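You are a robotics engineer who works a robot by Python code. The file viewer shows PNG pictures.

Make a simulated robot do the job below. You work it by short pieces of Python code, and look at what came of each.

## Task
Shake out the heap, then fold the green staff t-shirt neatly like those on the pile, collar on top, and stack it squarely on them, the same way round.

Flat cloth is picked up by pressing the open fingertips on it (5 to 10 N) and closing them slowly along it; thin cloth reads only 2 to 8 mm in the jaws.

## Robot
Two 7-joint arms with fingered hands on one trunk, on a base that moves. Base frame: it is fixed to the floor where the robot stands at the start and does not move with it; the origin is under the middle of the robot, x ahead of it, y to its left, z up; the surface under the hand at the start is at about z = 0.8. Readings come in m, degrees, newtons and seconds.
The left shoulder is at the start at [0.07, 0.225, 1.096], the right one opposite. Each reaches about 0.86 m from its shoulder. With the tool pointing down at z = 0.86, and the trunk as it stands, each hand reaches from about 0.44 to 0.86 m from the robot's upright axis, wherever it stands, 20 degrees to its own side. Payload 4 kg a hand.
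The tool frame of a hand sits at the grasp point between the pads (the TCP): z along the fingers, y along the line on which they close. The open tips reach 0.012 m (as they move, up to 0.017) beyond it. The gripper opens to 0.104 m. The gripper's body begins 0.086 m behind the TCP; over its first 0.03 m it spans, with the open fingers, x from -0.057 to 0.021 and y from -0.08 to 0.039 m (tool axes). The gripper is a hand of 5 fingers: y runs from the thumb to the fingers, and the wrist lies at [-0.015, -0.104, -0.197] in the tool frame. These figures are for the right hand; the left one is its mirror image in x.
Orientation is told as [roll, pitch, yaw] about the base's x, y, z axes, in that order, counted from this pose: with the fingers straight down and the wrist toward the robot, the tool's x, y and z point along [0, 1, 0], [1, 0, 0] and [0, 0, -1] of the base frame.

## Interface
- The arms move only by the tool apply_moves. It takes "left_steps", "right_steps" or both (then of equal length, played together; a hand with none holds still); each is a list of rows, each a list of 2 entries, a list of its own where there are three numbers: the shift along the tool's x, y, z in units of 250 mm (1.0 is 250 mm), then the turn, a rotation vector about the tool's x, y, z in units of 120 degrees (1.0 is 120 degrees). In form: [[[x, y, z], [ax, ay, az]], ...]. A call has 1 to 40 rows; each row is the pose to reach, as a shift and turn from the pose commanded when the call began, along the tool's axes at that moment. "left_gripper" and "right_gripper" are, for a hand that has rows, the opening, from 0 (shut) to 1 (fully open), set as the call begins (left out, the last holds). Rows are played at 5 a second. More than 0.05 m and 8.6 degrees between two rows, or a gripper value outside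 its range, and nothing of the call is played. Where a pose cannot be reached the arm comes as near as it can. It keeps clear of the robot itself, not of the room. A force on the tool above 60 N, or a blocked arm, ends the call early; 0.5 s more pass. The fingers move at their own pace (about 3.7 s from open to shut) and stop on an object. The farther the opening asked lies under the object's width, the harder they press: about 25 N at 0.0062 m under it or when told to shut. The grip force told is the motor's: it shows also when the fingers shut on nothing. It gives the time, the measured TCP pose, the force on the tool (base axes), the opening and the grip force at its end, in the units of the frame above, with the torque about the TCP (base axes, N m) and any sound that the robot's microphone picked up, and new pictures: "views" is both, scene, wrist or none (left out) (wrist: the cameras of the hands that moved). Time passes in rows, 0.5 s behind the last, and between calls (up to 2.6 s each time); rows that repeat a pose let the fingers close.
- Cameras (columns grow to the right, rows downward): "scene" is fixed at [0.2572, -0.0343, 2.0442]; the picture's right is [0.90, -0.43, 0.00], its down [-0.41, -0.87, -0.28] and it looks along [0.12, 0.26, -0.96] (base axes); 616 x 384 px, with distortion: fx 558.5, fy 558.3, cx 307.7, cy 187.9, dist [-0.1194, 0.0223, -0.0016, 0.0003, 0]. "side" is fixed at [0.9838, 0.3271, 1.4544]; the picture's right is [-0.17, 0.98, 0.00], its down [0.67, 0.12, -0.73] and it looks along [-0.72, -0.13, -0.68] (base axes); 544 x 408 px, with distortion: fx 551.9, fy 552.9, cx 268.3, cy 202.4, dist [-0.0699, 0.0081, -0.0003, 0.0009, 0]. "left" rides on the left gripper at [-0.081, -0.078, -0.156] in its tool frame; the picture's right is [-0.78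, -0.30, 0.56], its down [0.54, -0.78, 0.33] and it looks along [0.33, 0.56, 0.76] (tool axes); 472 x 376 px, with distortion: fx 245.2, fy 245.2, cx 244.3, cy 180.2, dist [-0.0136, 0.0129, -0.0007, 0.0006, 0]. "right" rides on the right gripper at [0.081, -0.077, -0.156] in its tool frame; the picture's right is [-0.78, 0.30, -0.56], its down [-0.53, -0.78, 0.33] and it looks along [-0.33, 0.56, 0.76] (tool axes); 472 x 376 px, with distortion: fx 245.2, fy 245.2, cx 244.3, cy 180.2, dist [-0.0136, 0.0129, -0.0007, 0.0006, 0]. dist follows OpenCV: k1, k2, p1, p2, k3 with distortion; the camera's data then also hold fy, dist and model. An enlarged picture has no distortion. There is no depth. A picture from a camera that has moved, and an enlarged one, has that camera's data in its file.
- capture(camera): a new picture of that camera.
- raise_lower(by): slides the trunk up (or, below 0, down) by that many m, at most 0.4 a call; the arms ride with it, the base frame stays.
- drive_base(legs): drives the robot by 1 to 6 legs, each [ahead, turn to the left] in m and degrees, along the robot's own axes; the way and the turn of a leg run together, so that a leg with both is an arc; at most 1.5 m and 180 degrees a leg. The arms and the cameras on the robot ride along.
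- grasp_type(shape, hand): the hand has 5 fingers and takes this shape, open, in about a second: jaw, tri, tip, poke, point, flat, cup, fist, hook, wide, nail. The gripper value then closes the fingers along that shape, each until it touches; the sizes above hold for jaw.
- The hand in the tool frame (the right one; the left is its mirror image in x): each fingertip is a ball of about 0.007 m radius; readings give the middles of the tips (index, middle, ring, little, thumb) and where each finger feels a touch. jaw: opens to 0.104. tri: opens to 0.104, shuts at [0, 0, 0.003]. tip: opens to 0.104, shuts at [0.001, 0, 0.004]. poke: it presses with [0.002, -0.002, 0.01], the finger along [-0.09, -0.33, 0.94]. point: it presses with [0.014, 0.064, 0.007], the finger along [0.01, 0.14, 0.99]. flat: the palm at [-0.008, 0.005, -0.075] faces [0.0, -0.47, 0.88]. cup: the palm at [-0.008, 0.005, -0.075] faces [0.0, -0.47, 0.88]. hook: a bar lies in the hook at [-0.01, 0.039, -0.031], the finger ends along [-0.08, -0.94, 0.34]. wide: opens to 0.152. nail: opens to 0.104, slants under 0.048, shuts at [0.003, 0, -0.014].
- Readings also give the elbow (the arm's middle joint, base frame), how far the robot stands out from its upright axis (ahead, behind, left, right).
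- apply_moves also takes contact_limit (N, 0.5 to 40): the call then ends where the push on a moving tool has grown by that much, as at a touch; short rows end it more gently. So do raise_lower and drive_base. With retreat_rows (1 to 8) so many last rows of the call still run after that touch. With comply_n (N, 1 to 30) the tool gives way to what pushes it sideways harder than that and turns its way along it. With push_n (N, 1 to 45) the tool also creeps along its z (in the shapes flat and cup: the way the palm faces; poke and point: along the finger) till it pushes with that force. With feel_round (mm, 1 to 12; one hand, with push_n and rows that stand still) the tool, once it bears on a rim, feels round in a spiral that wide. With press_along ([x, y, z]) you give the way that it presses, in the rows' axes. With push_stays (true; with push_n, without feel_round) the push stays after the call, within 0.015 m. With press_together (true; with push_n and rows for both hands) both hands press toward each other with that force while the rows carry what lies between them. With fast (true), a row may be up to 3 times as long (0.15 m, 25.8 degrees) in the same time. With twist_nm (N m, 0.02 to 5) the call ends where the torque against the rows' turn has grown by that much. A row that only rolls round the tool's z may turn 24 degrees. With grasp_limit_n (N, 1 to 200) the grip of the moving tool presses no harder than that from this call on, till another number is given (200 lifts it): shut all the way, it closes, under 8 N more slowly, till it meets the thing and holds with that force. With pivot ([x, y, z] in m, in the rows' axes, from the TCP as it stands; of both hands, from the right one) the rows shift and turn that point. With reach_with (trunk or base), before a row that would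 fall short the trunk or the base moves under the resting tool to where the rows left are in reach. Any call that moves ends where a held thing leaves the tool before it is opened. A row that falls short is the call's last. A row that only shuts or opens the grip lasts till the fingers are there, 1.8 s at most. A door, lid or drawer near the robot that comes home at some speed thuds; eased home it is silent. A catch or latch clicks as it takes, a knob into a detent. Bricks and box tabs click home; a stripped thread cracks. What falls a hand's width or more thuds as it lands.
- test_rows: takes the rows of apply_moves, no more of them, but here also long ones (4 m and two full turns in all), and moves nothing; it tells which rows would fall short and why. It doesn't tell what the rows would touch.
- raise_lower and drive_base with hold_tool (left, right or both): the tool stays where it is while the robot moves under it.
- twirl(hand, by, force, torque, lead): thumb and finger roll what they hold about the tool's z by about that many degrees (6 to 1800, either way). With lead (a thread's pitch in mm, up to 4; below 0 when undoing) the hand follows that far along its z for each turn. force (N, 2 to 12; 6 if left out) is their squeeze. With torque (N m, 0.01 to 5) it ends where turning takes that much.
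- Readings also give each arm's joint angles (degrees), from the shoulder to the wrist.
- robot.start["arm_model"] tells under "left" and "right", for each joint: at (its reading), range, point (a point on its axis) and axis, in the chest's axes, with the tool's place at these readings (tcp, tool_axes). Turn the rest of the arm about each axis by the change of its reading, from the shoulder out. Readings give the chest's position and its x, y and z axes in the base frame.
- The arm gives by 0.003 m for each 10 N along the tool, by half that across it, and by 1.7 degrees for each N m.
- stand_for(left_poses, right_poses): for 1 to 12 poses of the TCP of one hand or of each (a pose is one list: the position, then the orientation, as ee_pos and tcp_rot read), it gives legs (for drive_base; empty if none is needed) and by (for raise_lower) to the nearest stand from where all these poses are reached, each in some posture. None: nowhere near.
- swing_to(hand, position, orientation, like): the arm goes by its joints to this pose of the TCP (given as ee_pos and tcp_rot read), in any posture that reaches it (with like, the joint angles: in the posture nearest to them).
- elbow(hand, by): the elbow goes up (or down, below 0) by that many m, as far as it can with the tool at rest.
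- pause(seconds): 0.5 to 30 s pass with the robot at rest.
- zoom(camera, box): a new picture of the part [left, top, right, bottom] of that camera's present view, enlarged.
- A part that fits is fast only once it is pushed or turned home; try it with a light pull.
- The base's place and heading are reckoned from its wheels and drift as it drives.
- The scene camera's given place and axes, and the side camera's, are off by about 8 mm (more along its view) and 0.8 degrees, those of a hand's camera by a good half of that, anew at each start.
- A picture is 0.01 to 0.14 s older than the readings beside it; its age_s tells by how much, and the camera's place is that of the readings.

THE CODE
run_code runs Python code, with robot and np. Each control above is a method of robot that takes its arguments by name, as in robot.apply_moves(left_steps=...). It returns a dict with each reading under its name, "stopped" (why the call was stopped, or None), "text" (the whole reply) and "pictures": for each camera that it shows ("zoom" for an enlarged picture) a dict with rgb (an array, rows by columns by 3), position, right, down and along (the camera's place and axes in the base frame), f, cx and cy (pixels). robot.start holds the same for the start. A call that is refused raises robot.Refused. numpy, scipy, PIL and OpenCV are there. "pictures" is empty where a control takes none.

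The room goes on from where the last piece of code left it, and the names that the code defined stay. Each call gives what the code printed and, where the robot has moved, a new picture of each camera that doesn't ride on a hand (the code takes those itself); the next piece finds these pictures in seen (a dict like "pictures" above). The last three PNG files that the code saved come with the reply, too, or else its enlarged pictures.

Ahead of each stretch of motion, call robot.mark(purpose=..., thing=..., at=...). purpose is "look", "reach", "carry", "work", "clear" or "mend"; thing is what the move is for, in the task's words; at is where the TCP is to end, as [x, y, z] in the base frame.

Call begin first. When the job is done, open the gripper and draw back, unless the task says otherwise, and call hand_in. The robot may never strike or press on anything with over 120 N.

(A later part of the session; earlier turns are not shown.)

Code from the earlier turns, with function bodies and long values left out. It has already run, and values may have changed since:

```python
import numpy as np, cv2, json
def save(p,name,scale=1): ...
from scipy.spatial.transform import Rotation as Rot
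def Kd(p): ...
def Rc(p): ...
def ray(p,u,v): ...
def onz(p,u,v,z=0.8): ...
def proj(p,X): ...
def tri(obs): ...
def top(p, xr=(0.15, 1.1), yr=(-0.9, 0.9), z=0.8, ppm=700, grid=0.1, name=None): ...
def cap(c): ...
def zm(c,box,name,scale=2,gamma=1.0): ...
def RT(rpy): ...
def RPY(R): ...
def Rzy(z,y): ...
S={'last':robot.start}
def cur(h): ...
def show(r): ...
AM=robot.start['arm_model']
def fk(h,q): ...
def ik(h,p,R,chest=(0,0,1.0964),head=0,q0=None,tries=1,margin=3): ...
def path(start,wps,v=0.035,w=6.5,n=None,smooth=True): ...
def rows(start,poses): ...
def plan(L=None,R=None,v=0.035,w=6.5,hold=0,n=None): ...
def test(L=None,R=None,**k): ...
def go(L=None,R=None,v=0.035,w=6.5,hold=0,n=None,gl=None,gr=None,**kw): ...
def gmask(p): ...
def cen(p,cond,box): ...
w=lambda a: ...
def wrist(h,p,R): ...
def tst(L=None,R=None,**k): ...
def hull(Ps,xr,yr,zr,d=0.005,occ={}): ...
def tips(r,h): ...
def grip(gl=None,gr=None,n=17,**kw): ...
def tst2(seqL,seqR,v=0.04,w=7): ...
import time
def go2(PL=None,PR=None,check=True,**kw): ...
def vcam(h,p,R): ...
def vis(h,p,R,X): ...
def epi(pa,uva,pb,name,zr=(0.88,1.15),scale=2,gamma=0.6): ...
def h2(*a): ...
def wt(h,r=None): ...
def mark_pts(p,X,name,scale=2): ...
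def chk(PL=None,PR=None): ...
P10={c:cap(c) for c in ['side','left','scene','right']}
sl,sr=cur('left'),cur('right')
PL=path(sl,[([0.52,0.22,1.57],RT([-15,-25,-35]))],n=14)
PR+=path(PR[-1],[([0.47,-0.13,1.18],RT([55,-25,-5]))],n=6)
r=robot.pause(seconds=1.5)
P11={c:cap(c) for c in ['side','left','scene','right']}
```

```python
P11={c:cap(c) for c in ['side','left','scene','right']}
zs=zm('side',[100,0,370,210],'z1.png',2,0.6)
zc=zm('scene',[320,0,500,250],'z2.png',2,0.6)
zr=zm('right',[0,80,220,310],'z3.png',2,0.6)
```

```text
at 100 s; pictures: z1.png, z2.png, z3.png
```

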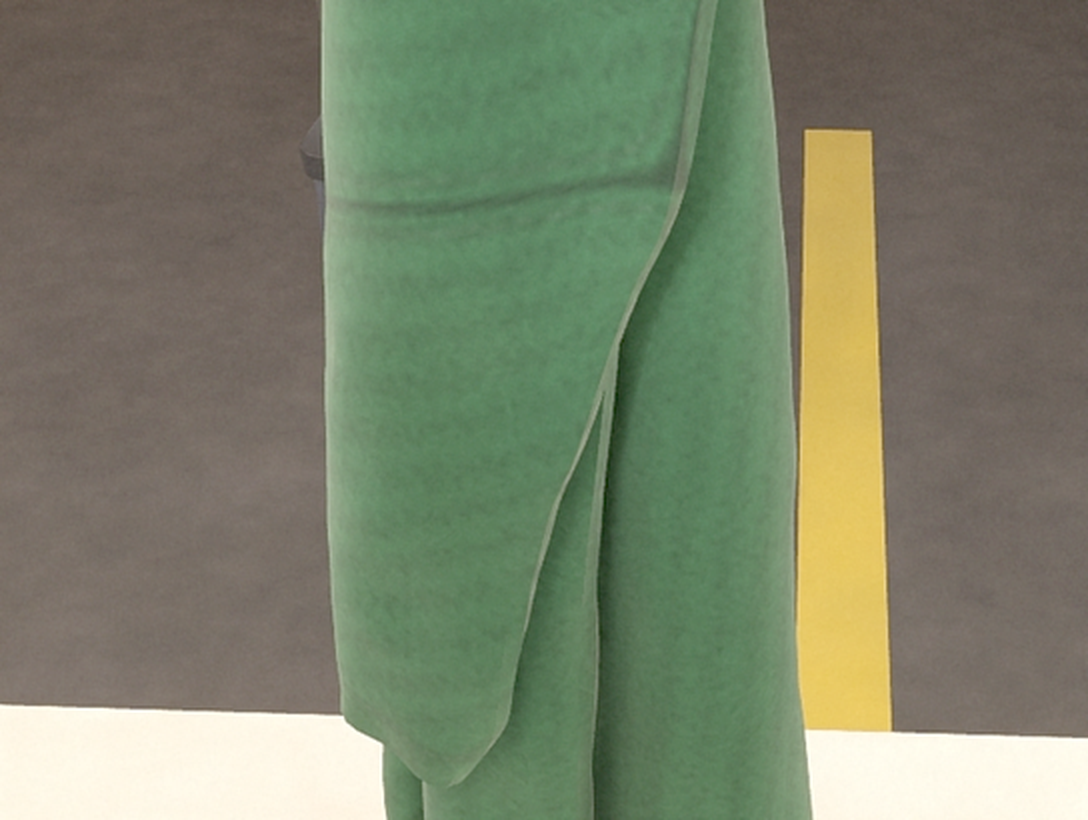

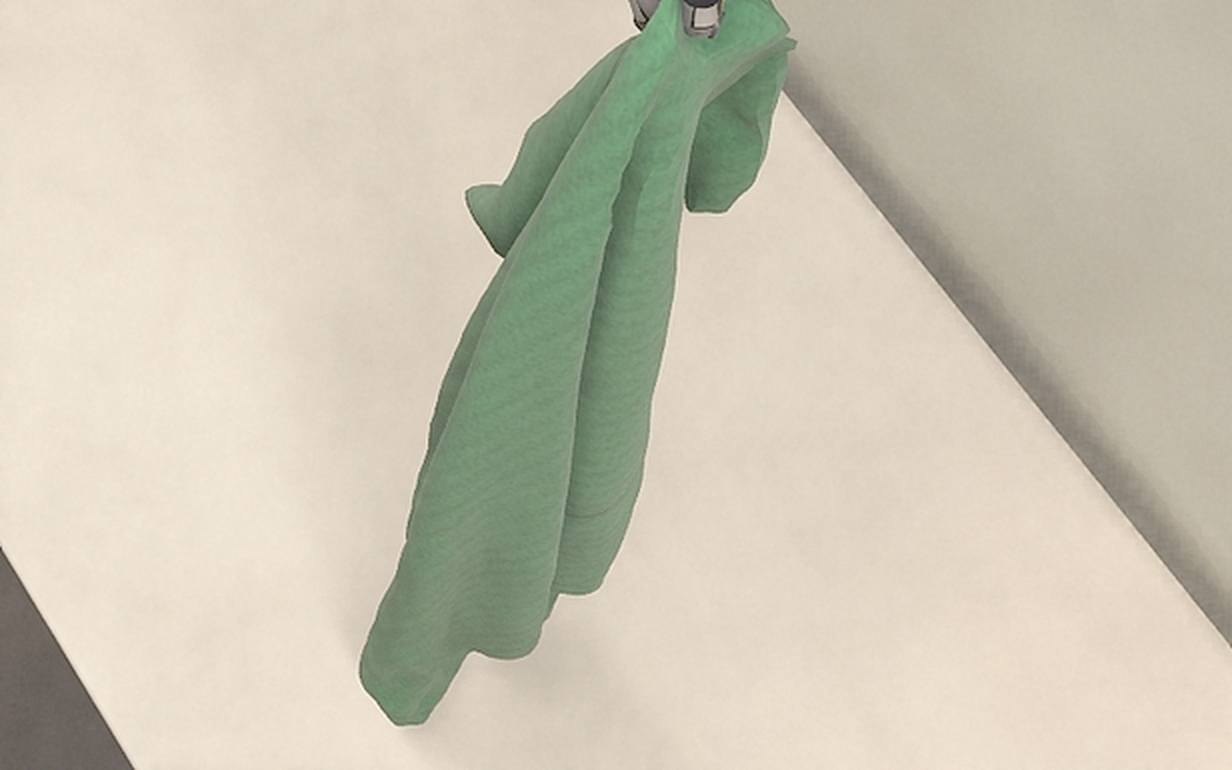

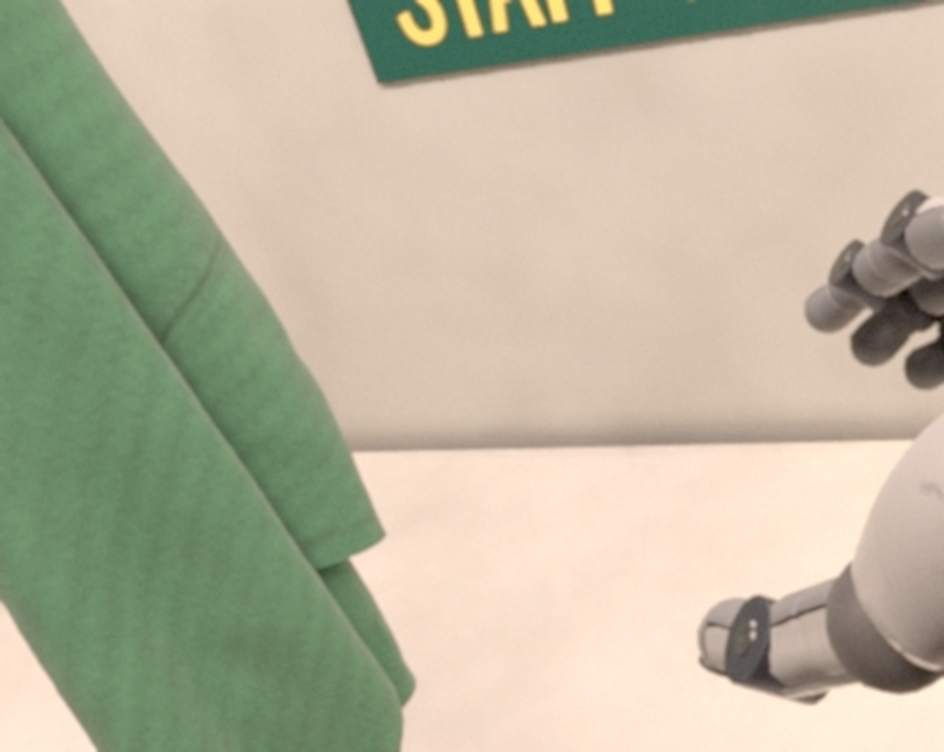

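```python
print('ridge',tri([(zs,*h2(330,205)),(zr,*h2(215,245))]))
print('sleeve tip',tri([(zs,*h2(455,785)),(zr,*h2(385,538))]),tri([(zs,*h2(345,720)),(zr,*h2(385,538))]))
o,d=ray(zs,*h2(690,180)); print([ (o+d*(x-o[0])/d[0]).round(3).tolist() for x in (0.55,0.57,0.59,0.61,0.63)])
sl=cur('left')
def Rz(a): return Rot.from_euler('z',a,degrees=True).as_matrix()
for p in [(0.45,0.12,1.58),(0.5,0.05,1.58)]:
  for rp in [(-15,-25,-125),(-15,-25,-145),(0,-15,-150),(15,-15,-160),(15,-15,-175)]:
    PL=path(sl,[(p,RT(rp))],v=0.04,w=8)
    print(p,rp,chk(PL)[:150])
for p in [(0.58,0.2,1.58)]:
  for rp in [(-15,-25,55),(-30,-10,70),(-45,0,85),(-45,0,100)]:
    PL=path(sl,[(p,RT(rp))],v=0.04,w=8)
    print(p,rp,chk(PL)[:150])
```

```text
ridge (array([0.55278192, 0.16911113, 1.21985279]), [np.float64(0.0002759499243090704), np.float64(0.0002759499243092076)])
sleeve tip (array([0.56540615, 0.18340947, 1.04482864]), [np.float64(0.007671983788791918), np.float64(0.00767198378879197)]) (array([0.55272539, 0.15394326, 1.05897449]), [np.float64(0.0015208602988926272), np.float64(0.0015208602988927334)])
[[0.55, 0.253, 1.232], [0.57, 0.257, 1.243], [0.59, 0.26, 1.253], [0.61, 0.263, 1.263], [0.63, 0.267, 1.273]]
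(0.45, 0.12, 1.58) (-15, -25, -125) left hand would fall short: row 12 (row 12: joint 5, 6 at its end (1 is at the shoulder); short by 0.004 m and 4.0 degrees; no clear posture reaches t
(0.45, 0.12, 1.58) (-15, -25, -145) left hand would fall short: row 11, 12, 13, 14 (row 11: joint 5, 6 at its end (1 is at the shoulder); short by 0.006 m and 6.0 degrees; no clear postu
(0.45, 0.12, 1.58) (0, -15, -150) left hand would fall short: row 12, 13, 14 (row 12: joint 5, 6 at its end (1 is at the shoulder); short by 0.004 m and 4.0 degrees; no clear posture r
(0.45, 0.12, 1.58) (15, -15, -160) left hand would fall short: row 14, 15 (row 14: joint 5, 6 at its end (1 is at the shoulder); short by 0.007 m and 7.0 degrees; no clear posture reach
(0.45, 0.12, 1.58) (15, -15, -175) left hand would fall short: row 13, 14, 15, 16, 17 (row 13: joint 5, 6 at its end (1 is at the shoulder); short by 0.003 m and 4.0 degrees; no clear p
(0.5, 0.05, 1.58) (-15, -25, -125) left hand would fall short: row 11, 12 (row 11: joint 5, 6 at its end (1 is at the shoulder); short by 0.007 m and 3.0 degrees; no clear posture reach
(0.5, 0.05, 1.58) (-15, -25, -145) left hand would fall short: row 10, 11, 12, 13, 14 (row 10: joint 6 at its end (1 is at the shoulder); short by 0.003 m and 2.0 degrees; no clear post
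(0.5, 0.05, 1.58) (0, -15, -150) left hand would fall short: row 12, 13, 14 (row 12: joint 5, 6 at its end (1 is at the shoulder); short by 0.014 m and 8.0 degrees; no clear posture r
(0.5, 0.05, 1.58) (15, -15, -160) left hand would fall short: row 13, 14, 15 (row 13: joint 5, 6 at its end (1 is at the shoulder); short by 0.005 m and 4.0 degrees; no clear posture r
(0.5, 0.05, 1.58) (15, -15, -175) left hand would fall short: row 13, 14, 15, 16, 17 (row 13: joint 5, 6 at its end (1 is at the shoulder); short by 0.009 m and 7.0 degrees; no clear p
(0.58, 0.2, 1.58) (-15, -25, 55) every row is in reach
(0.58, 0.2, 1.58) (-30, -10, 70) every row is in reach
(0.58, 0.2, 1.58) (-45, 0, 85) every row is in reach
(0.58, 0.2, 1.58) (-45, 0, 100) every row is in reach
at 100 s; pictures: scene, side
```

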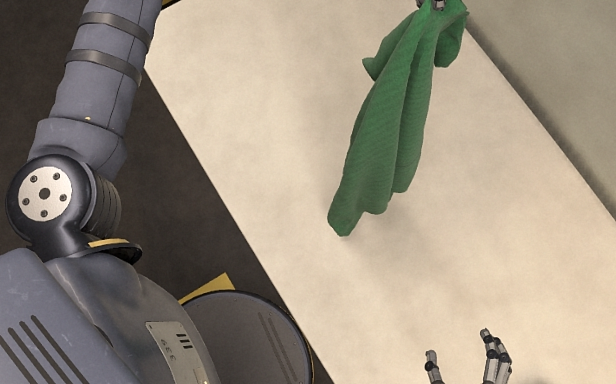

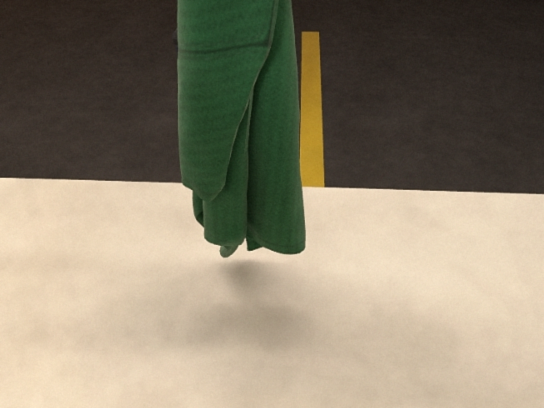

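```python
sl=cur('left');sr=cur('right')
Rr=Rzy((0.7,0.7,-0.15),(0.7,-0.7,0))
for p in [(0.60,0.16,1.58),(0.58,0.20,1.58)]:
  for rp in [(-15,-25,100),(-30,-15,100),(-45,0,105)]:
    PL=path(sl,[(p,RT(rp))],v=0.04,w=7)
    PR=path(sr,[((p[0]-0.17,p[1]-0.12,1.23),Rr)],n=len(PL))
    print(p,rp,chk(PL,PR)[:330])
```

```text
(0.6, 0.16, 1.58) (-15, -25, 100) right hand would fall short: row 12, 13, 14, 15, 16, 17, 18, 19, 20 (row 12: the arm would meet the robot's body; short by 0.007 m and 2.0 degrees; another posture of the arm reaches the last pose; with reach_with the robot looks 
(0.6, 0.16, 1.58) (-30, -15, 100) right hand would fall short: row 11, 12, 13, 14, 15, 16, 17, 18, 19 (row 11: the arm would meet the robot's body; short by 0.004 m and 1.0 degrees; another posture of the arm reaches the last pose; with reach_with the robot looks 
(0.6, 0.16, 1.58) (-45, 0, 105) right hand would fall short: row 12, 13, 14, 15, 16, 17, 18, 19, 20 (row 12: the arm would meet the robot's body; short by 0.007 m and 2.0 degrees; another posture of the arm reaches the last pose; with reach_with the robot looks 
(0.58, 0.2, 1.58) (-15, -25, 100) right hand would fall short: row 11, 12, 13, 14, 15, 16, 17, 18, 19, 20 (row 11: the arm would meet the robot's body; short by 0.008 m and 2.0 degrees; another posture of the arm reaches the last pose; with reach_with the robot lo
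(0.58, 0.2, 1.58) (-30, -15, 100) right hand would fall short: row 10, 11, 12, 13, 14, 15, 16, 17, 18, 19 (row 10: the arm would meet the robot's body; short by 0.004 m and 1.0 degrees; another posture of the arm reaches the last pose; with reach_with the robot lo
(0.58, 0.2, 1.58) (-45, 0, 105) right hand would fall short: row 11, 12, 13, 14, 15, 16, 17, 18, 19, 20 (row 11: the arm would meet the robot's body; short by 0.008 m and 2.0 degrees; another posture of the arm reaches the last pose; with reach_with the robot lo
at 100 s; pictures: scene, side
```

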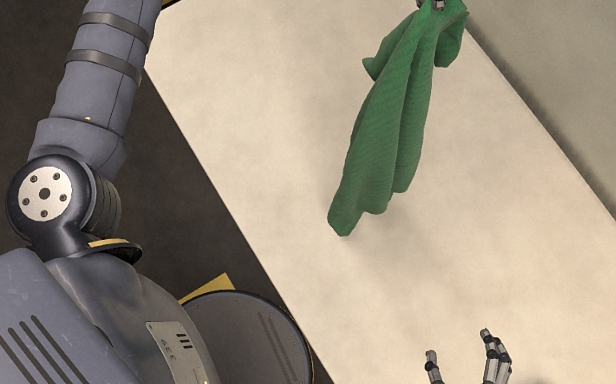

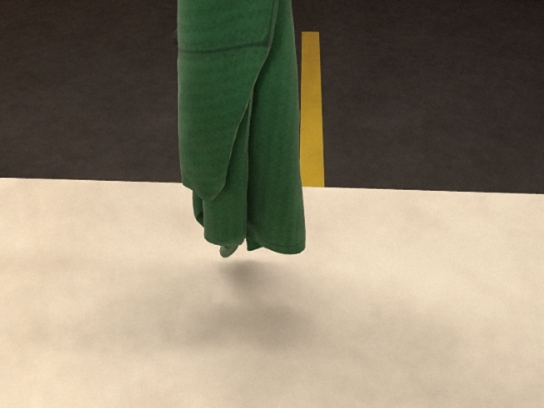

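```python
for p in [(0.66,0.06,1.58),(0.64,0.02,1.58),(0.68,0.10,1.58)]:
  for rp in [(-15,-25,100),(-35,-15,100)]:
    PL=path(sl,[(p,RT(rp))],v=0.04,w=7)
    PR=path(sr,[((p[0]-0.18,p[1]-0.12,1.24),Rr)],n=len(PL)); PR+=path(PR[-1],[((p[0]-0.05,p[1]+0.01,1.26),Rr)],n=5)
    print(p,rp,chk(PL,PR)[:330])
```

```text
(0.66, 0.06, 1.58) (-15, -25, 100) left hand would fall short: row 18, 19, 20, 21, 22, 23, 24, 25 (row 18: the arm would meet the robot's body; short by 0.008 m and 5.0 degrees; no clear posture reaches the last pose from here; with reach_with the robot looks for a | right hand would fall short: row 16, 17, 18, 19, 20, 21, 22, 23, 24, 25 (row 16: the arm would me
(0.66, 0.06, 1.58) (-35, -15, 100) left hand would fall short: row 19, 20, 21, 22, 23, 24 (row 19: the arm would meet the robot's body; short by 0.006 m and 4.0 degrees; no clear posture reaches the last pose from here; it does with the base 0.1 m ahead and 0.0 to  | right hand would fall short: row 15, 16, 17, 18, 19, 20, 21, 22, 23, 24 (row 15: the arm would me
(0.64, 0.02, 1.58) (-15, -25, 100) left hand would fall short: row 17, 18, 19, 20, 21, 22, 23, 24, 25 (row 17: the arm would meet the robot's body; short by 0.004 m and 3.0 degrees; no clear posture reaches the last pose from here; with reach_with the robot looks f | right hand would fall short: row 18, 19, 20, 21, 22, 23, 24, 25 (row 18: the arm would meet the r
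(0.64, 0.02, 1.58) (-35, -15, 100) left hand would fall short: row 18, 19, 20, 21, 22, 23, 24 (row 18: the arm would meet the robot's body; short by 0.003 m and 2.0 degrees; no clear posture reaches the last pose from here; it does with the tool turned by [5.0, -29 | right hand would fall short: row 17, 18, 19, 20, 21, 22, 23, 24 (row 17: the arm would meet the r
(0.68, 0.1, 1.58) (-15, -25, 100) left hand would fall short: row 18, 19, 20, 21, 22, 23, 24, 25 (row 18: joint 6 at its end (1 is at the shoulder); short by 0.004 m and 3.0 degrees; no clear posture reaches the last pose from here; with reach_with the robot looks | right hand would fall short: row 14, 15, 16, 17, 18, 19, 20, 21, 22, 23, 24, 25 (row 14: the arm 
(0.68, 0.1, 1.58) (-35, -15, 100) right hand would fall short: row 13, 14, 15, 16, 17, 18, 19, 20, 21, 22, 23, 24 (row 13: the arm would meet the robot's body; short by 0.004 m and 2.0 degrees; another posture of the arm reaches the last pose; with reach_with the
at 100 s; pictures: scene, side
```

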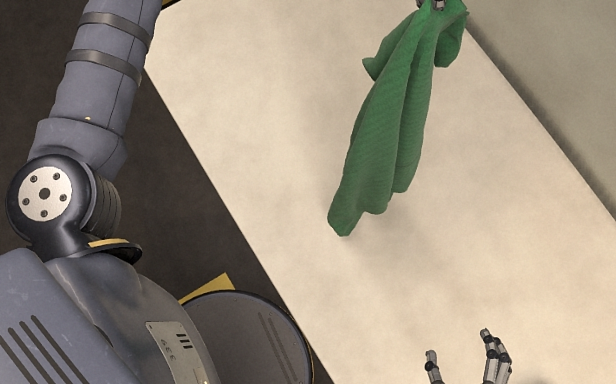

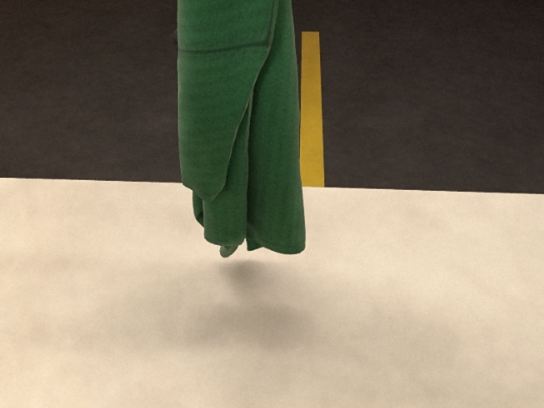

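```python
def fam(h,p,R,chest=(0,0,1.431),head=0,n=25):
    out=[]; rg=np.array(AM[h]['range'])
    for k in range(n):
        e,q=ik(h,p,R,chest=chest,head=head,q0=np.random.uniform(rg[:,0],rg[:,1]))
        if e<0.1: out.append((fk(h,q)[2][3].round(2),q.round(0),np.minimum(q-rg[:,0],rg[:,1]-q).min().round(0)))
    out.sort(key=lambda a:a[0][2]); return out
p=(0.60,0.15,1.58)
for dz in (-0.15,-0.6):
    Rr=Rzy((0.6,0.8,dz),(0.8,-0.6,0)); print(RPY(Rr).round(0))
    for a in fam('right',(0.55,0.15,1.25),Rr,n=16): print('  ',a)
for dz in (-0.4,-0.7,-1.0):
  for az in (45,60):
    Rr=Rzy((np.cos(np.radians(az)),np.sin(np.radians(az)),dz),(np.sin(np.radians(az)),-np.cos(np.radians(az)),0))
    t=np.array((0.55,0.16,1.26))
    PR=path(sr,[(t-0.16*Rr[:,2],Rr)],n=12); PR+=path(PR[-1],[(t,Rr)],n=5)
    print(dz,az,chk(None,PR)[:130])
```

```text
[ 81.   0. -37.]
   (array([ 0.12, -0.1 , -0.3 ]), array([  6., -20., -37., 103., 139.,  40., -72.]), np.float64(3.0))
   (array([ 0.12, -0.1 , -0.3 ]), array([  6., -20., -37., 103., -41., -40., 108.]), np.float64(3.0))
   (array([ 0.27, -0.23, -0.27]), array([ 35.,   4., -66., 103., -35., -65., 147.]), np.float64(25.0))
   (array([ 0.34, -0.26, -0.19]), array([ 55.,   9., -86., 103., -26., -77., 167.]), np.float64(5.0))
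   (array([ 0.35, -0.26, -0.18]), array([ 57.,   9., -88., 103., -25., -78., 169.]), np.float64(3.0))
[ 59.   0. -37.]
   (array([ 0.22, -0.13, -0.28]), array([ 26., -13., -47., 104., -28., -77., 104.]), np.float64(10.0))
   (array([ 0.25, -0.16, -0.27]), array([ 32.,  -9., -53., 104., 157.,  81., -69.]), np.float64(7.0))
   (array([ 0.26, -0.17, -0.26]), array([ 33.,  -7., -54., 104., -22., -82., 113.]), np.float64(16.0))
   (array([ 0.28, -0.18, -0.25]), array([ 38.,  -5., -58., 104., 161.,  83., -62.]), np.float64(3.0))
   (array([ 0.34, -0.22, -0.19]), array([ 54.,   3., -73., 104.,  -7., -88., 136.]), np.float64(26.0))
   (array([ 0.35, -0.23, -0.17]), array([ 57.,   4., -76., 104.,  -4., -88., 140.]), np.float64(27.0))
   (array([ 0.4 , -0.22, -0.01]), array([  90.,    3., -106.,  104., -161.,   83.,   -6.]), np.float64(3.0))
   (array([ 0.39, -0.18,  0.09]), array([ 107.,   -5., -122.,  104., -150.,   75.,   13.]), np.float64(14.0))
-0.4 45 right hand would fall short: row 6, 7, 8, 9, 10, 11, 12, 13, 14, 15, 16, 17 (row 6: the arm would meet the robot's body; short by 
-0.4 60 right hand would fall short: row 8, 9, 10, 11, 12, 13, 14, 15, 16, 17 (row 8: the arm would meet the robot's body; short by 0.018 
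-0.7 45 right hand would fall short: row 5, 6, 7, 8, 9, 10, 11, 12, 13, 14, 15, 16, 17 (row 5: the arm would meet the robot's body; short 
-0.7 60 right hand would fall short: row 6, 7, 8, 9, 10, 11, 12, 13, 14, 15, 16, 17 (row 6: joint 5 at its end (1 is at the shoulder); sho
-1.0 45 right hand would fall short: row 4, 5, 6, 7, 8, 9, 10, 11, 12, 13, 14, 15, 16, 17 (row 4: the arm would meet the robot's body; sho
-1.0 60 right hand would fall short: row 5, 6, 7, 8, 9, 10, 11, 12, 13, 14, 15, 16, 17 (row 5: joint 5 at its end (1 is at the shoulder);
at 100 s; pictures: scene, side
```

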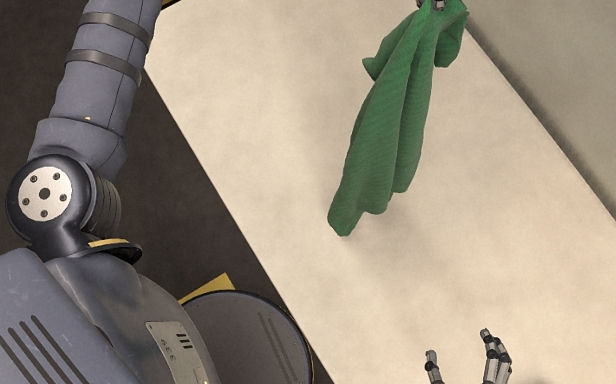

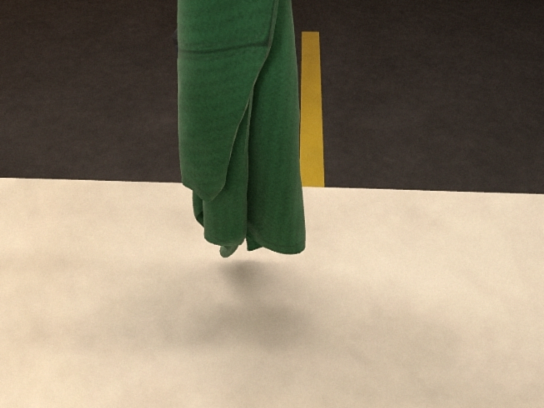

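```python
def rotv(a,q): return Rot.from_rotvec(np.outer(np.atleast_1d(q),a))
Z={}
for h in ['left','right']:
    m=AM[h]; R=np.eye(3);t=np.zeros(3);ax=[];pt=[]
    for i in range(7):
        a=np.array(m['axis'][i]);a/=np.linalg.norm(a);p=np.array(m['point'][i])
        ax.append(R@a);pt.append(R@p+t)
        Ri=Rot.from_rotvec(a*np.radians(-m['at'][i])).as_matrix(); t=R@(p-Ri@p)+t;R=R@Ri
    Z[h]=dict(ax=np.array(ax),pt=np.array(pt),tcp=R@np.array(m['tcp'])+t,Rt=R@np.array(m['tool_axes']).T)
    print(h,np.round(Z[h]['ax'],2).tolist(),np.round(Z[h]['pt'],3).tolist(),Z[h]['tcp'].round(3),Z[h]['Rt'].round(2).tolist())
```

```text
left [[0.0, -1.0, -0.0], [1.0, -0.0, 0.0], [-0.0, -0.0, 1.0], [0.0, -1.0, -0.0], [-0.0, -0.0, 1.0], [0.0, -1.0, -0.0], [-0.0, -0.0, 1.0]] [[0.07, 0.155, 0.0], [0.07, 0.225, 0.0], [0.07, 0.225, -0.099], [0.09, 0.225, -0.33], [0.07, 0.225, -0.429], [0.07, 0.225, -0.64], [0.07, 0.225, -0.695]] [ 0.035  0.21  -0.86 ] [[-0.0, 0.8, -0.6], [1.0, 0.0, 0.0], [0.0, -0.6, -0.8]]
right [[0.0, -1.0, -0.0], [-1.0, 0.0, -0.0], [0.0, 0.0, -1.0], [-0.0, -1.0, -0.0], [0.0, -0.0, -1.0], [-0.0, -1.0, 0.0], [0.0, -0.0, -1.0]] [[0.07, -0.155, 0.0], [0.07, -0.225, -0.0], [0.07, -0.225, -0.099], [0.09, -0.225, -0.33], [0.07, -0.225, -0.429], [0.07, -0.225, -0.64], [0.07, -0.225, -0.695]] [ 0.035 -0.21  -0.861] [[0.0, 0.8, -0.6], [1.0, -0.0, 0.0], [-0.0, -0.6, -0.8]]
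at 100 s; pictures: none, as the robot has not moved
```

```python
import warnings; warnings.filterwarnings('ignore')
RG=np.array(AM['left']['range'])
_q4=np.linspace(2,150,600); _E=np.array([0.02,0,-0.33]); _W=np.array([0,0,-0.64])
_w=_E+Rot.from_rotvec(np.outer(np.radians(_q4),[0,-1,0])).apply(_W-_E); _d=np.linalg.norm(_w,axis=1); _i0=_d.argmax()
PSI=np.radians(np.arange(-180,180,5.))
def wrap(a): return (a+180)%360-180
def aik(h,p,R,cz=1.431,head=0,base=(0,0)):
    s=1 if h=='left' else -1
    C=Rz(head); pl=C.T@(np.array(p)-[base[0],base[1],cz]); Rl=C.T@R
    Rh=Rl@Z[h]['Rt'].T; sh=np.array([0.07,0.225*s,0])
    W=pl-Rh@(Z[h]['tcp']-Z[h]['pt'][5])-sh; D=np.linalg.norm(W)
    if D>_d[_i0]-0.002 or D<_d[-1]: return None
    q4=np.interp(-D,-_d[_i0:],_q4[_i0:]); R4=Rot.from_rotvec([0,-np.radians(q4),0]); w=_E+R4.apply(_W-_E)
    u=W/D; ref=np.cross(u,[0,0,1.]); ref/=np.linalg.norm(ref)+1e-9
    w0=w/np.linalg.norm(w); A=np.array([w0,[0,-1,0],np.cross(w0,[0,-1,0])]).T; B=np.array([u,ref,np.cross(u,ref)]).T
    Rs=Rot.from_rotvec(np.outer(PSI*(-s),u))*Rot.from_matrix(B@A.T)
    e=Rs.as_euler('YXZ',degrees=True); e2=np.stack([wrap(e[:,0]+180),wrap(180-e[:,1]),wrap(e[:,2]+180)],1)
    f=((Rs*R4).inv()*Rot.from_matrix(Rh)).as_euler('ZYZ',degrees=True); f2=np.stack([wrap(f[:,0]+180),-f[:,1],wrap(f[:,2]+180)],1)
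    El=Rs.apply(_E)+sh; Wr=W+sh
    Q=[]
    for a in (e,e2):
        for b in (f,f2):
            Q.append(np.stack([-a[:,0],s*a[:,1],s*a[:,2],np.full(len(a),q4),s*b[:,0],-b[:,1],s*b[:,2]],1))
    Q=np.concatenate(Q); El=np.tile(El,(4,1))
    M=np.minimum(Q-RG[:,0],RG[:,1]-Q); M[:,1]=np.minimum(M[:,1],Q[:,1]+8); M[:,3]=np.minimum(M[:,3]*1.5,60)
    mg=M.min(1)
    # crude chest clearance of forearm and wrist
    for t in (0.0,0.5,1.0):
        X=El*(1-t)+Wr*t; dd=np.linalg.norm(np.maximum(np.abs(X-[0,0,-0.08])-[0.12,0.11,0.2],0),axis=1)-0.055
        mg=np.minimum(mg,dd*600)
    mg=np.minimum(mg,(El[:,2]+cz-0.87)*600)
    return Q,mg,El
def dp(h,poses,q0=None,cz=1.431,head=0,base=(0,0),step=25,br=None):
    prev=None;hist=[]
    for k,(p,R) in enumerate(poses):
        o=aik(h,p,R,cz[k] if np.ndim(cz) else cz,head[k] if np.ndim(head) else head,base)
        if o is None: return -99,k,None
        Q,mg,_=o; keep=mg>-15
        if br is not None and prev is None: keep&=np.sign(Q[:,5])==br
        Q=Q[keep];mg=mg[keep]
        if len(Q)==0: return -50,k,None
        if prev is None:
            val=mg.copy() if q0 is None else np.where(np.abs(Q-q0).max(1)<step*1.5,mg,-60); bp=None
        else:
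            ok=np.abs(Q[:,None]-prev[0][None]).max(2)<step
            V=np.where(ok,prev[1][None],-60); bp=V.argmax(1); val=np.minimum(V.max(1),mg)
        prev=(Q,val);hist.append((Q,bp,val.max()))
    i=val.argmax();tr=[]
    for Q,bp,_ in hist[::-1]:
        tr.append(Q[i]); 
        if bp is not None: i=bp[i]
    k=int(np.argmax(np.array([x[2] for x in hist])<=val.max()+1e-6))
    return round(val.max(),1),k,np.array(tr[::-1])
for h in ['left','right']:
    Q,mg,_=aik(h,*cur(h)); q=np.array(S['last'][h+'_joint angles']); i=np.abs(Q-q).max(1).argmin(); print(Q[i].round(0),q,mg[i])
# table frame
TH=6.6
e1=np.array([np.cos(np.radians(TH)),np.sin(np.radians(TH)),0]); e2=np.array([-e1[1],e1[0],0]); D0=0.263
def T(d,s,z=0.8): return (d+D0)*e1+s*e2+np.array([0,0,z])
def DS(X): X=np.array(X); return np.stack([X@e1-D0,X@e2,X[...,2]],-1)
for X in [(0.163,0.886,.8),(0.219,0.42,.8),(0.273,-0.117,.8),(0.31,-0.301,.8),(0.174,0.688,.8),(0.311,-0.214,.8),(0.33,-0.471,.8),(0.963,0.609,.8),(1.042,-0.081,.8),(1.118,-0.64,.8)]: print(DS(X).round(3))
```

```text
[ 92.  57. -40.  96. 103. -77.  12.] [ 91.3  56.8 -39.8  96.2 102.8 -77.2  12.2] 38.08034801720997
[  -3.   53.  -24.  126. -161.   14. -105.] [  -3.9   52.   -22.9  126.2 -156.6   14.1 -109.9] 3.0373156793301064
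[0.001 0.861 0.8  ]
[0.003 0.392 0.8  ]
[-0.005 -0.148  0.8  ]
[ 0.01  -0.335  0.8  ]
[-0.011  0.663  0.8  ]
[ 0.021 -0.248  0.8  ]
[ 0.011 -0.506  0.8  ]
[0.764 0.494 0.8  ]
[ 0.763 -0.2    0.8  ]
[ 0.774 -0.764  0.8  ]
at 100 s; pictures: none, as the robot has not moved
```

```python
import itertools
def lay(d,s0,s1,R0_,R1_,z0=1.42,z1=0.83,n=12):
    return path((T(d,s0,z0),R0_),[(T(d,s1,z1),R1_)],n=n)
t0=time.time()
def best_lay(h,d,s0,s1,yaw,head,cz,br):
    res=[]; sg=1 if h=='right' else -1
    oris=[(sg*r,p,yaw+TH+dy) for r in (0,30) for p in (0,-35) for dy in (-50,-25,0,25,50)]
    def sc(s,z,o):
        a=aik(h,T(d,s,z),RT(o),cz,head)
        if a is None: return -99
        m=a[1][np.sign(a[0][:,5])==br]; return m.max()
    A=sorted(oris,key=lambda o:-sc(s0,1.42,o))[:3]; B=sorted(oris,key=lambda o:-sc(s1,0.83,o))[:3]
    for a in A:
        for b in B:
            v,k,tr=dp(h,lay(d,s0,s1,RT(a),RT(b)),cz=cz,head=head,br=br,step=35); res.append((v,k,np.round(a).tolist(),np.round(b).tolist()))
    return max(res,key=lambda x:x[0])
for nm,dl,dr,s0,s1,yaw,heads in [('CCW',0.14,0.50,-0.33,0.42,90,(7,25,45)),('CW',0.50,0.14,0.52,-0.23,-90,(7,-15,-35))]:
    for head in heads:
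        for cz in (1.1,1.3):
            print(nm,head,cz,'L-',best_lay('left',dl,s0,s1,yaw,head,cz,-1),'R+',best_lay('right',dr,s0,s1,yaw,head,cz,1),'R-',best_lay('right',dr,s0,s1,yaw,head,cz,-1))
print(time.time()-t0)
```

```text
CCW 7 1.1 L- (-99, 0, [0.0, 0.0, 47.0], [0.0, 0.0, 72.0]) R+ (-99, 0, [0.0, 0.0, 47.0], [0.0, 0.0, 47.0]) R- (-99, 0, [0.0, 0.0, 47.0], [0.0, 0.0, 47.0])
CCW 7 1.3 L- (-50, 0, [-30.0, 0.0, 47.0], [0.0, 0.0, 47.0]) R+ (-99, 0, [0.0, 0.0, 47.0], [0.0, 0.0, 47.0]) R- (-99, 0, [0.0, 0.0, 47.0], [0.0, 0.0, 47.0])
CCW 25 1.1 L- (-99, 0, [0.0, 0.0, 47.0], [0.0, 0.0, 47.0]) R+ (-99, 0, [0.0, 0.0, 47.0], [0.0, 0.0, 47.0]) R- (-99, 0, [0.0, 0.0, 47.0], [0.0, 0.0, 47.0])
CCW 25 1.3 L- (-99, 0, [0.0, 0.0, 47.0], [-30.0, 0.0, 47.0]) R+ (-99, 8, [0.0, -35.0, 47.0], [0.0, 0.0, 47.0]) R- (-99, 8, [0.0, -35.0, 47.0], [0.0, 0.0, 47.0])
CCW 45 1.1 L- (-99, 0, [0.0, 0.0, 47.0], [-30.0, 0.0, 47.0]) R+ (-99, 0, [0.0, 0.0, 47.0], [0.0, -35.0, 47.0]) R- (-99, 0, [0.0, 0.0, 47.0], [0.0, -35.0, 47.0])
CCW 45 1.3 L- (-99, 0, [0.0, 0.0, 47.0], [-30.0, 0.0, 47.0]) R+ (-99, 10, [0.0, -35.0, 47.0], [0.0, 0.0, 47.0]) R- (-99, 10, [0.0, -35.0, 47.0], [0.0, 0.0, 47.0])
CW 7 1.1 L- (-99, 0, [0.0, 0.0, -133.0], [0.0, 0.0, -133.0]) R+ (-99, 0, [0.0, 0.0, -133.0], [0.0, 0.0, -108.0]) R- (-99, 0, [0.0, 0.0, -133.0], [30.0, 0.0, -133.0])
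CW 7 1.3 L- (-99, 0, [0.0, 0.0, -133.0], [0.0, 0.0, -133.0]) R+ (-99, 0, [0.0, 0.0, -133.0], [30.0, -35.0, -33.0]) R- (-99, 0, [0.0, 0.0, -133.0], [30.0, -35.0, -33.0])
CW -15 1.1 L- (-99, 0, [0.0, 0.0, -133.0], [0.0, -35.0, -33.0]) R+ (-99, 0, [0.0, 0.0, -133.0], [0.0, 0.0, -33.0]) R- (-99, 0, [0.0, 0.0, -133.0], [0.0, 0.0, -33.0])
CW -15 1.3 L- (-99, 0, [0.0, 0.0, -133.0], [0.0, 0.0, -133.0]) R+ (-99, 0, [0.0, 0.0, -133.0], [30.0, -35.0, -33.0]) R- (-99, 0, [0.0, 0.0, -133.0], [30.0, 0.0, -33.0])
CW -35 1.1 L- (-99, 0, [0.0, 0.0, -133.0], [0.0, -35.0, -33.0]) R+ (-99, 0, [0.0, 0.0, -133.0], [30.0, 0.0, -58.0]) R- (-99, 0, [0.0, 0.0, -133.0], [30.0, 0.0, -33.0])
CW -35 1.3 L- (-99, 0, [0.0, 0.0, -133.0], [0.0, -35.0, -33.0]) R+ (-99, 0, [0.0, 0.0, -133.0], [30.0, -35.0, -33.0]) R- (-99, 0, [0.0, 0.0, -133.0], [30.0, 0.0, -33.0])
0.9122169017791748
at 100 s; pictures: none, as the robot has not moved
```

```python
P12={c:cap(c) for c in ['side','left','scene','right']}
zs=zm('side',[170,150,330,270],'z1.png',2,0.5)
zc=zm('scene',[315,130,445,250],'z2.png',2,0.6)
zr=zm('right',[0,200,180,376],'z3.png',2,0.6)
```

```text
at 100 s; pictures: z1.png, z2.png, z3.png
```

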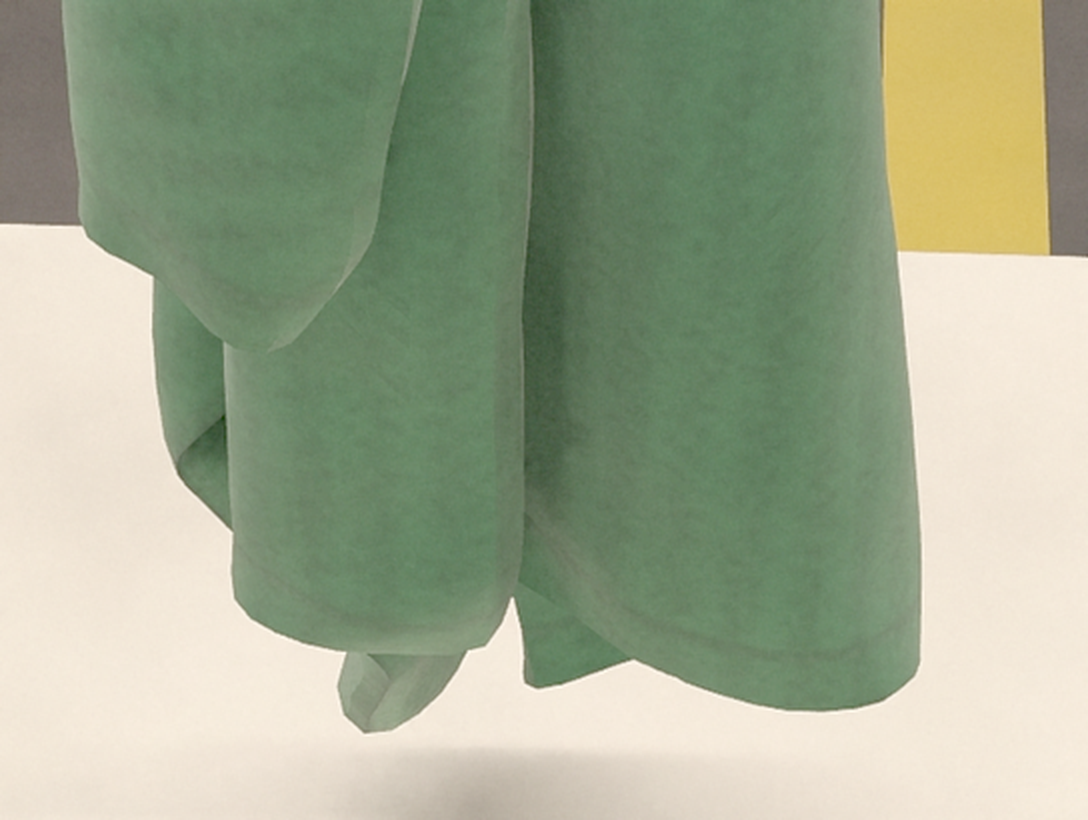

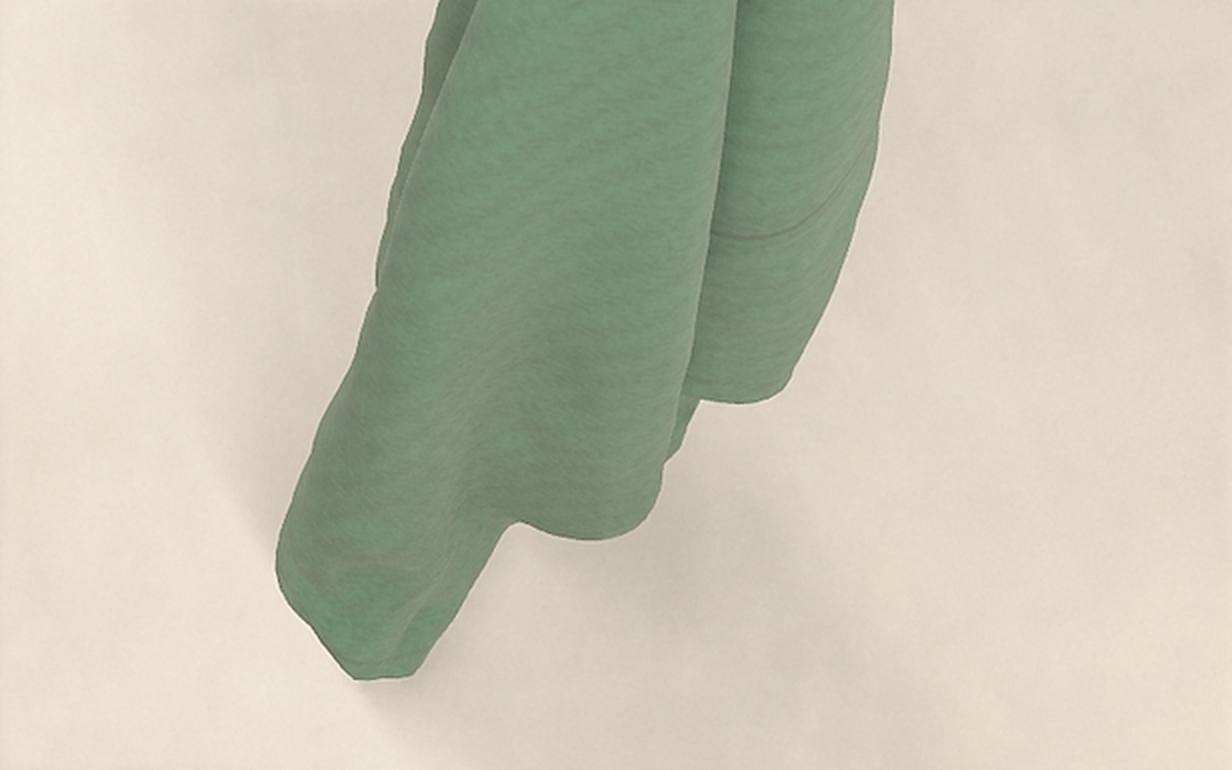

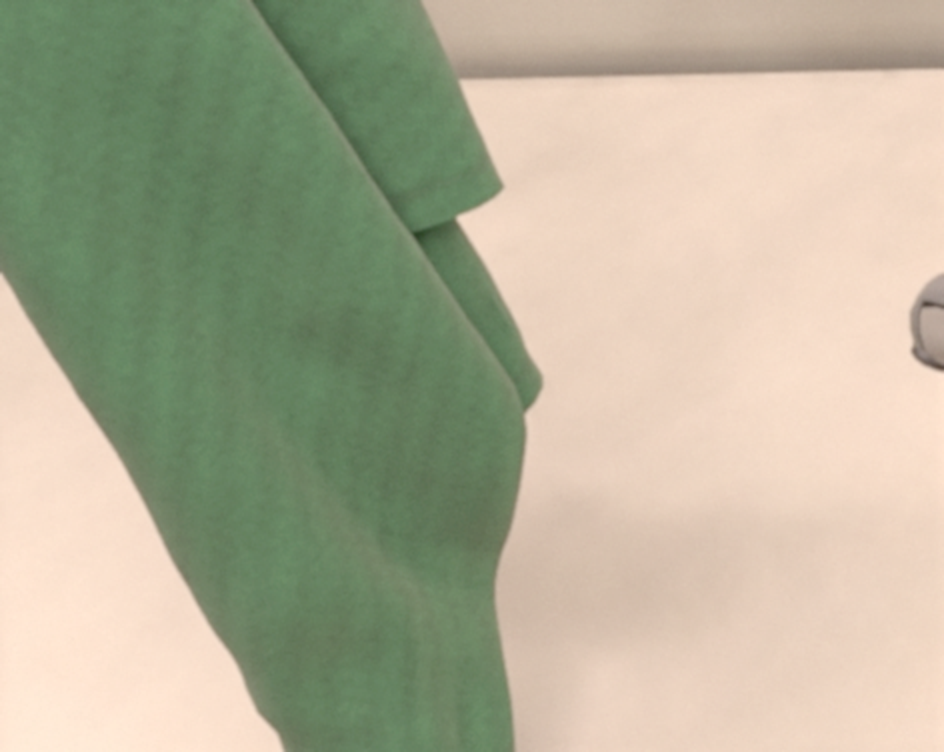

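```python
def sc(h,p,o,cz,head=0,br=None,base=(0,0)):
    a=aik(h,p,RT(o) if len(np.shape(o))==1 else o,cz,head,base)
    if a is None: return -99
    m=a[1] if br is None else a[1][np.sign(a[0][:,5])==br]
    return int(m.max())
for nm,p,o in [('hemgrab',(0.52,0.08,1.0),(70,0,-25)),('hemgrab2',(0.52,0.08,1.0),(70,0,-50)),('hold',(0.55,-0.2,1.48),(20,-30,0)),('far',T(0.62,-0.22,1.45),(20,-70,7)),('mid',T(0.3,-0.22,1.1),(15,-20,7)),('near',T(0.02,-0.22,0.83),(15,0,7)),('near2',T(0.02,-0.22,0.83),(15,25,7)),
      ('fold',T(0.25,-0.22,0.83),(0,0,7)),('farpinch',T(0.50,-0.22,0.81),(0,0,7)),('pile',T(0.40,-0.62,0.85),(0,-30,7)),('endgrab',T(0.2,-0.2,0.81),(0,0,-83)),('endgrab+',T(0.2,-0.2,0.81),(0,0,97))]:
    print(nm,[(cz,sc('right',p,o,cz,br=1),sc('right',p,o,cz,br=-1)) for cz in (1.1,1.25,1.43)])
print()
for nm,p,o in [('far',T(0.62,0.42,1.45),(-20,-70,7)),('mid',T(0.3,0.42,1.1),(-15,-20,7)),('near',T(0.06,0.42,0.83),(-15,0,7)),('farpinch',T(0.47,0.42,0.81),(0,0,7)),('pile',T(0.40,-0.44,0.85),(0,-30,7)),('endgrab',T(0.36,-0.2,0.81),(0,0,-83))]:
    print(nm,[(cz,sc('left',p,o,cz,br=1),sc('left',p,o,cz,br=-1)) for cz in (1.1,1.25,1.43)])
o,d=ray(zs,*h2(535,685)); print([ (o+d*(z-o[2])/d[2]).round(3).tolist() for z in (0.86,0.88,0.9,0.92,0.94)])
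print(tri([(zs,*h2(365,730)),(zc,*h2(385,680))]))
```

```text
hemgrab [(1.1, -5, 28), (1.25, 2, 31), (1.43, 28, 20)]
hemgrab2 [(1.1, 12, 10), (1.25, 17, 18), (1.43, 15, 10)]
hold [(1.1, 27, 31), (1.25, 41, 41), (1.43, 31, 31)]
far [(1.1, -99, -99), (1.25, -99, -99), (1.43, 15, 15)]
mid [(1.1, 46, 46), (1.25, 26, 38), (1.43, 8, 54)]
near [(1.1, -99, -99), (1.25, 7, 11), (1.43, 19, 60)]
near2 [(1.1, 0, 0), (1.25, 21, 21), (1.43, 17, 58)]
fold [(1.1, 32, 41), (1.25, 11, 52), (1.43, -7, 38)]
farpinch [(1.1, 17, 18), (1.25, -99, -99), (1.43, -99, -99)]
pile [(1.1, 57, 59), (1.25, -99, -99), (1.43, -99, -99)]
endgrab [(1.1, 20, 8), (1.25, 22, 11), (1.43, 13, 13)]
endgrab+ [(1.1, 50, 51), (1.25, 50, 50), (1.43, 30, 30)]

far [(1.1, -99, -99), (1.25, -99, -99), (1.43, -99, -99)]
mid [(1.1, 14, 51), (1.25, 30, 53), (1.43, 34, 52)]
near [(1.1, 21, 21), (1.25, 43, 26), (1.43, 60, 33)]
farpinch [(1.1, 16, 60), (1.25, 21, 46), (1.43, -99, -99)]
pile [(1.1, -99, -99), (1.25, -99, -99), (1.43, -99, -99)]
endgrab [(1.1, -1, -1), (1.25, -99, -99), (1.43, -99, -99)]
[[0.458, 0.205, 0.86], [0.476, 0.209, 0.88], [0.494, 0.213, 0.9], [0.511, 0.217, 0.92], [0.529, 0.221, 0.94]]
(array([0.43772365, 0.15799396, 0.81303034]), [np.float64(0.0016897341182689411), np.float64(0.0016897341182689162)])
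at 100 s; pictures: none, as the robot has not moved
```

```python
sl=cur('left')
tp=np.array([0.58,0.13,1.66])
PL=path(sl,[(tp,RT([-15,-25,55]))],n=15)
robot.mark(purpose='work',thing='green t-shirt, turn its hem corner toward the right hand',at=tp.tolist())
r=go2(PL=PL)
Rr=Rzy((0.55,0.8,-0.25),(0.8,-0.45,0.35)); pr=np.array([0.42,-0.10,1.03])
X=np.array([[0.57+dx,0.13+dy,z] for z in np.arange(0.9,1.3,0.05) for dx,dy in [(0,0),(0.06,-0.06),(-0.06,0.06)]])
print(vis('right',pr,Rr,X).reshape(-1,3).astype(int).T, RPY(Rr))
Q,mg,El=aik('right',pr,Rr); m=np.where(Q[:,5]<0,mg,-99); i=m.argmax(); print(Q[i].round(0),m[i],El[i])
```

```text
t 103.6 stopped: None
  left [0.5797, 0.13, 1.6599] [-15.0, -25.0, 54.8] F [0.4, -0.2, -1.8] open 0.0 grip 25.2 q [136.7, 13.3, -93.1, 72.5, 63.6, -113.5, 93.9]
  right [0.4694, -0.1292, 1.1802] [54.9, -24.8, -5.3] F [-1.6, -0.9, -3.1] open 0.0718 grip 0.0 q [-3.8, 52.1, -22.8, 126.3, -156.5, 14.2, -109.8]
  base [-0.0001, -0.0002, -0.1] chest [0.0005, 0.0005, 1.4313]
[[1 1 1 1 1 1 1 1]
 [1 1 1 1 1 1 1 1]
 [1 1 1 1 1 0 0 0]] [ 74.53277409 -20.75677999 -28.90766318]
[ -20.   27.  -28.  102. -137.  -22. -144.] 26.794786060308866 [-0.01746907 -0.3657323  -0.28608317]
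at 104 s; pictures: scene, side
```

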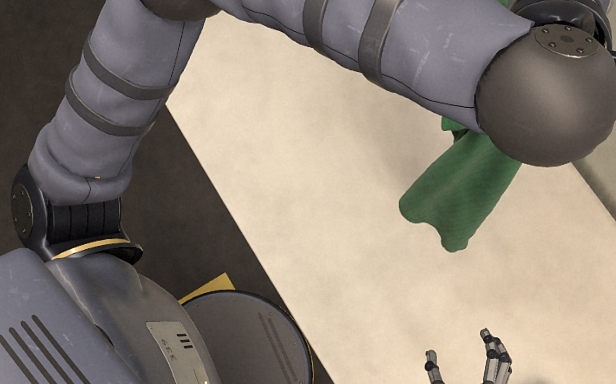

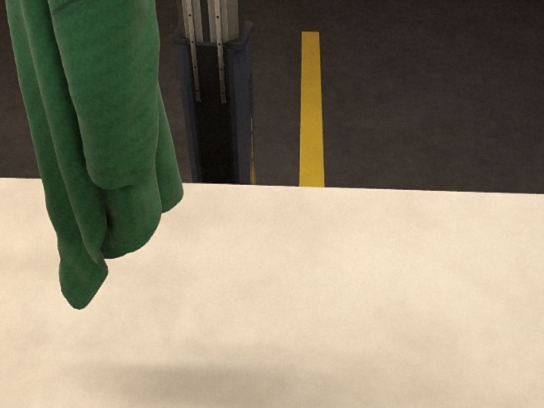

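```python
P13={c:cap(c) for c in ['side','left','scene','right']}
save(P13['right'],'a.png',2)
zc=zm('scene',[380,110,540,265],'z2.png',2,0.6)
for i in np.argsort(El[:,2]):
    if mg[i]>8 and Q[i,5]<0 and i%2==0: print(Q[i].round(0),round(mg[i]),El[i].round(2))
```

```text
[-28.   1.  -3. 102. 130. -24. -68.] 9 [-0.06 -0.23 -0.3 ]
[-27.   9.  -9. 102. 152. -19. -85.] 12 [-0.06 -0.27 -0.3 ]
[ -22.   23.  -24.  102. -149.  -19. -135.] 15 [-0.03 -0.35 -0.29]
[ -18.   30.  -32.  102. -128.  -25. -151.] 21 [-0.   -0.38 -0.28]
[ -13.   36.  -42.  102. -114.  -32. -160.] 12 [ 0.02 -0.41 -0.27]
[  45.   43. -122.  102.  -74.  -79. -163.] 9 [ 0.24 -0.44 -0.19]
[  53.   38. -134.  102.  -68.  -86. -161.] 11 [ 0.28 -0.42 -0.17]
at 107 s; pictures: a.png, z2.png
```

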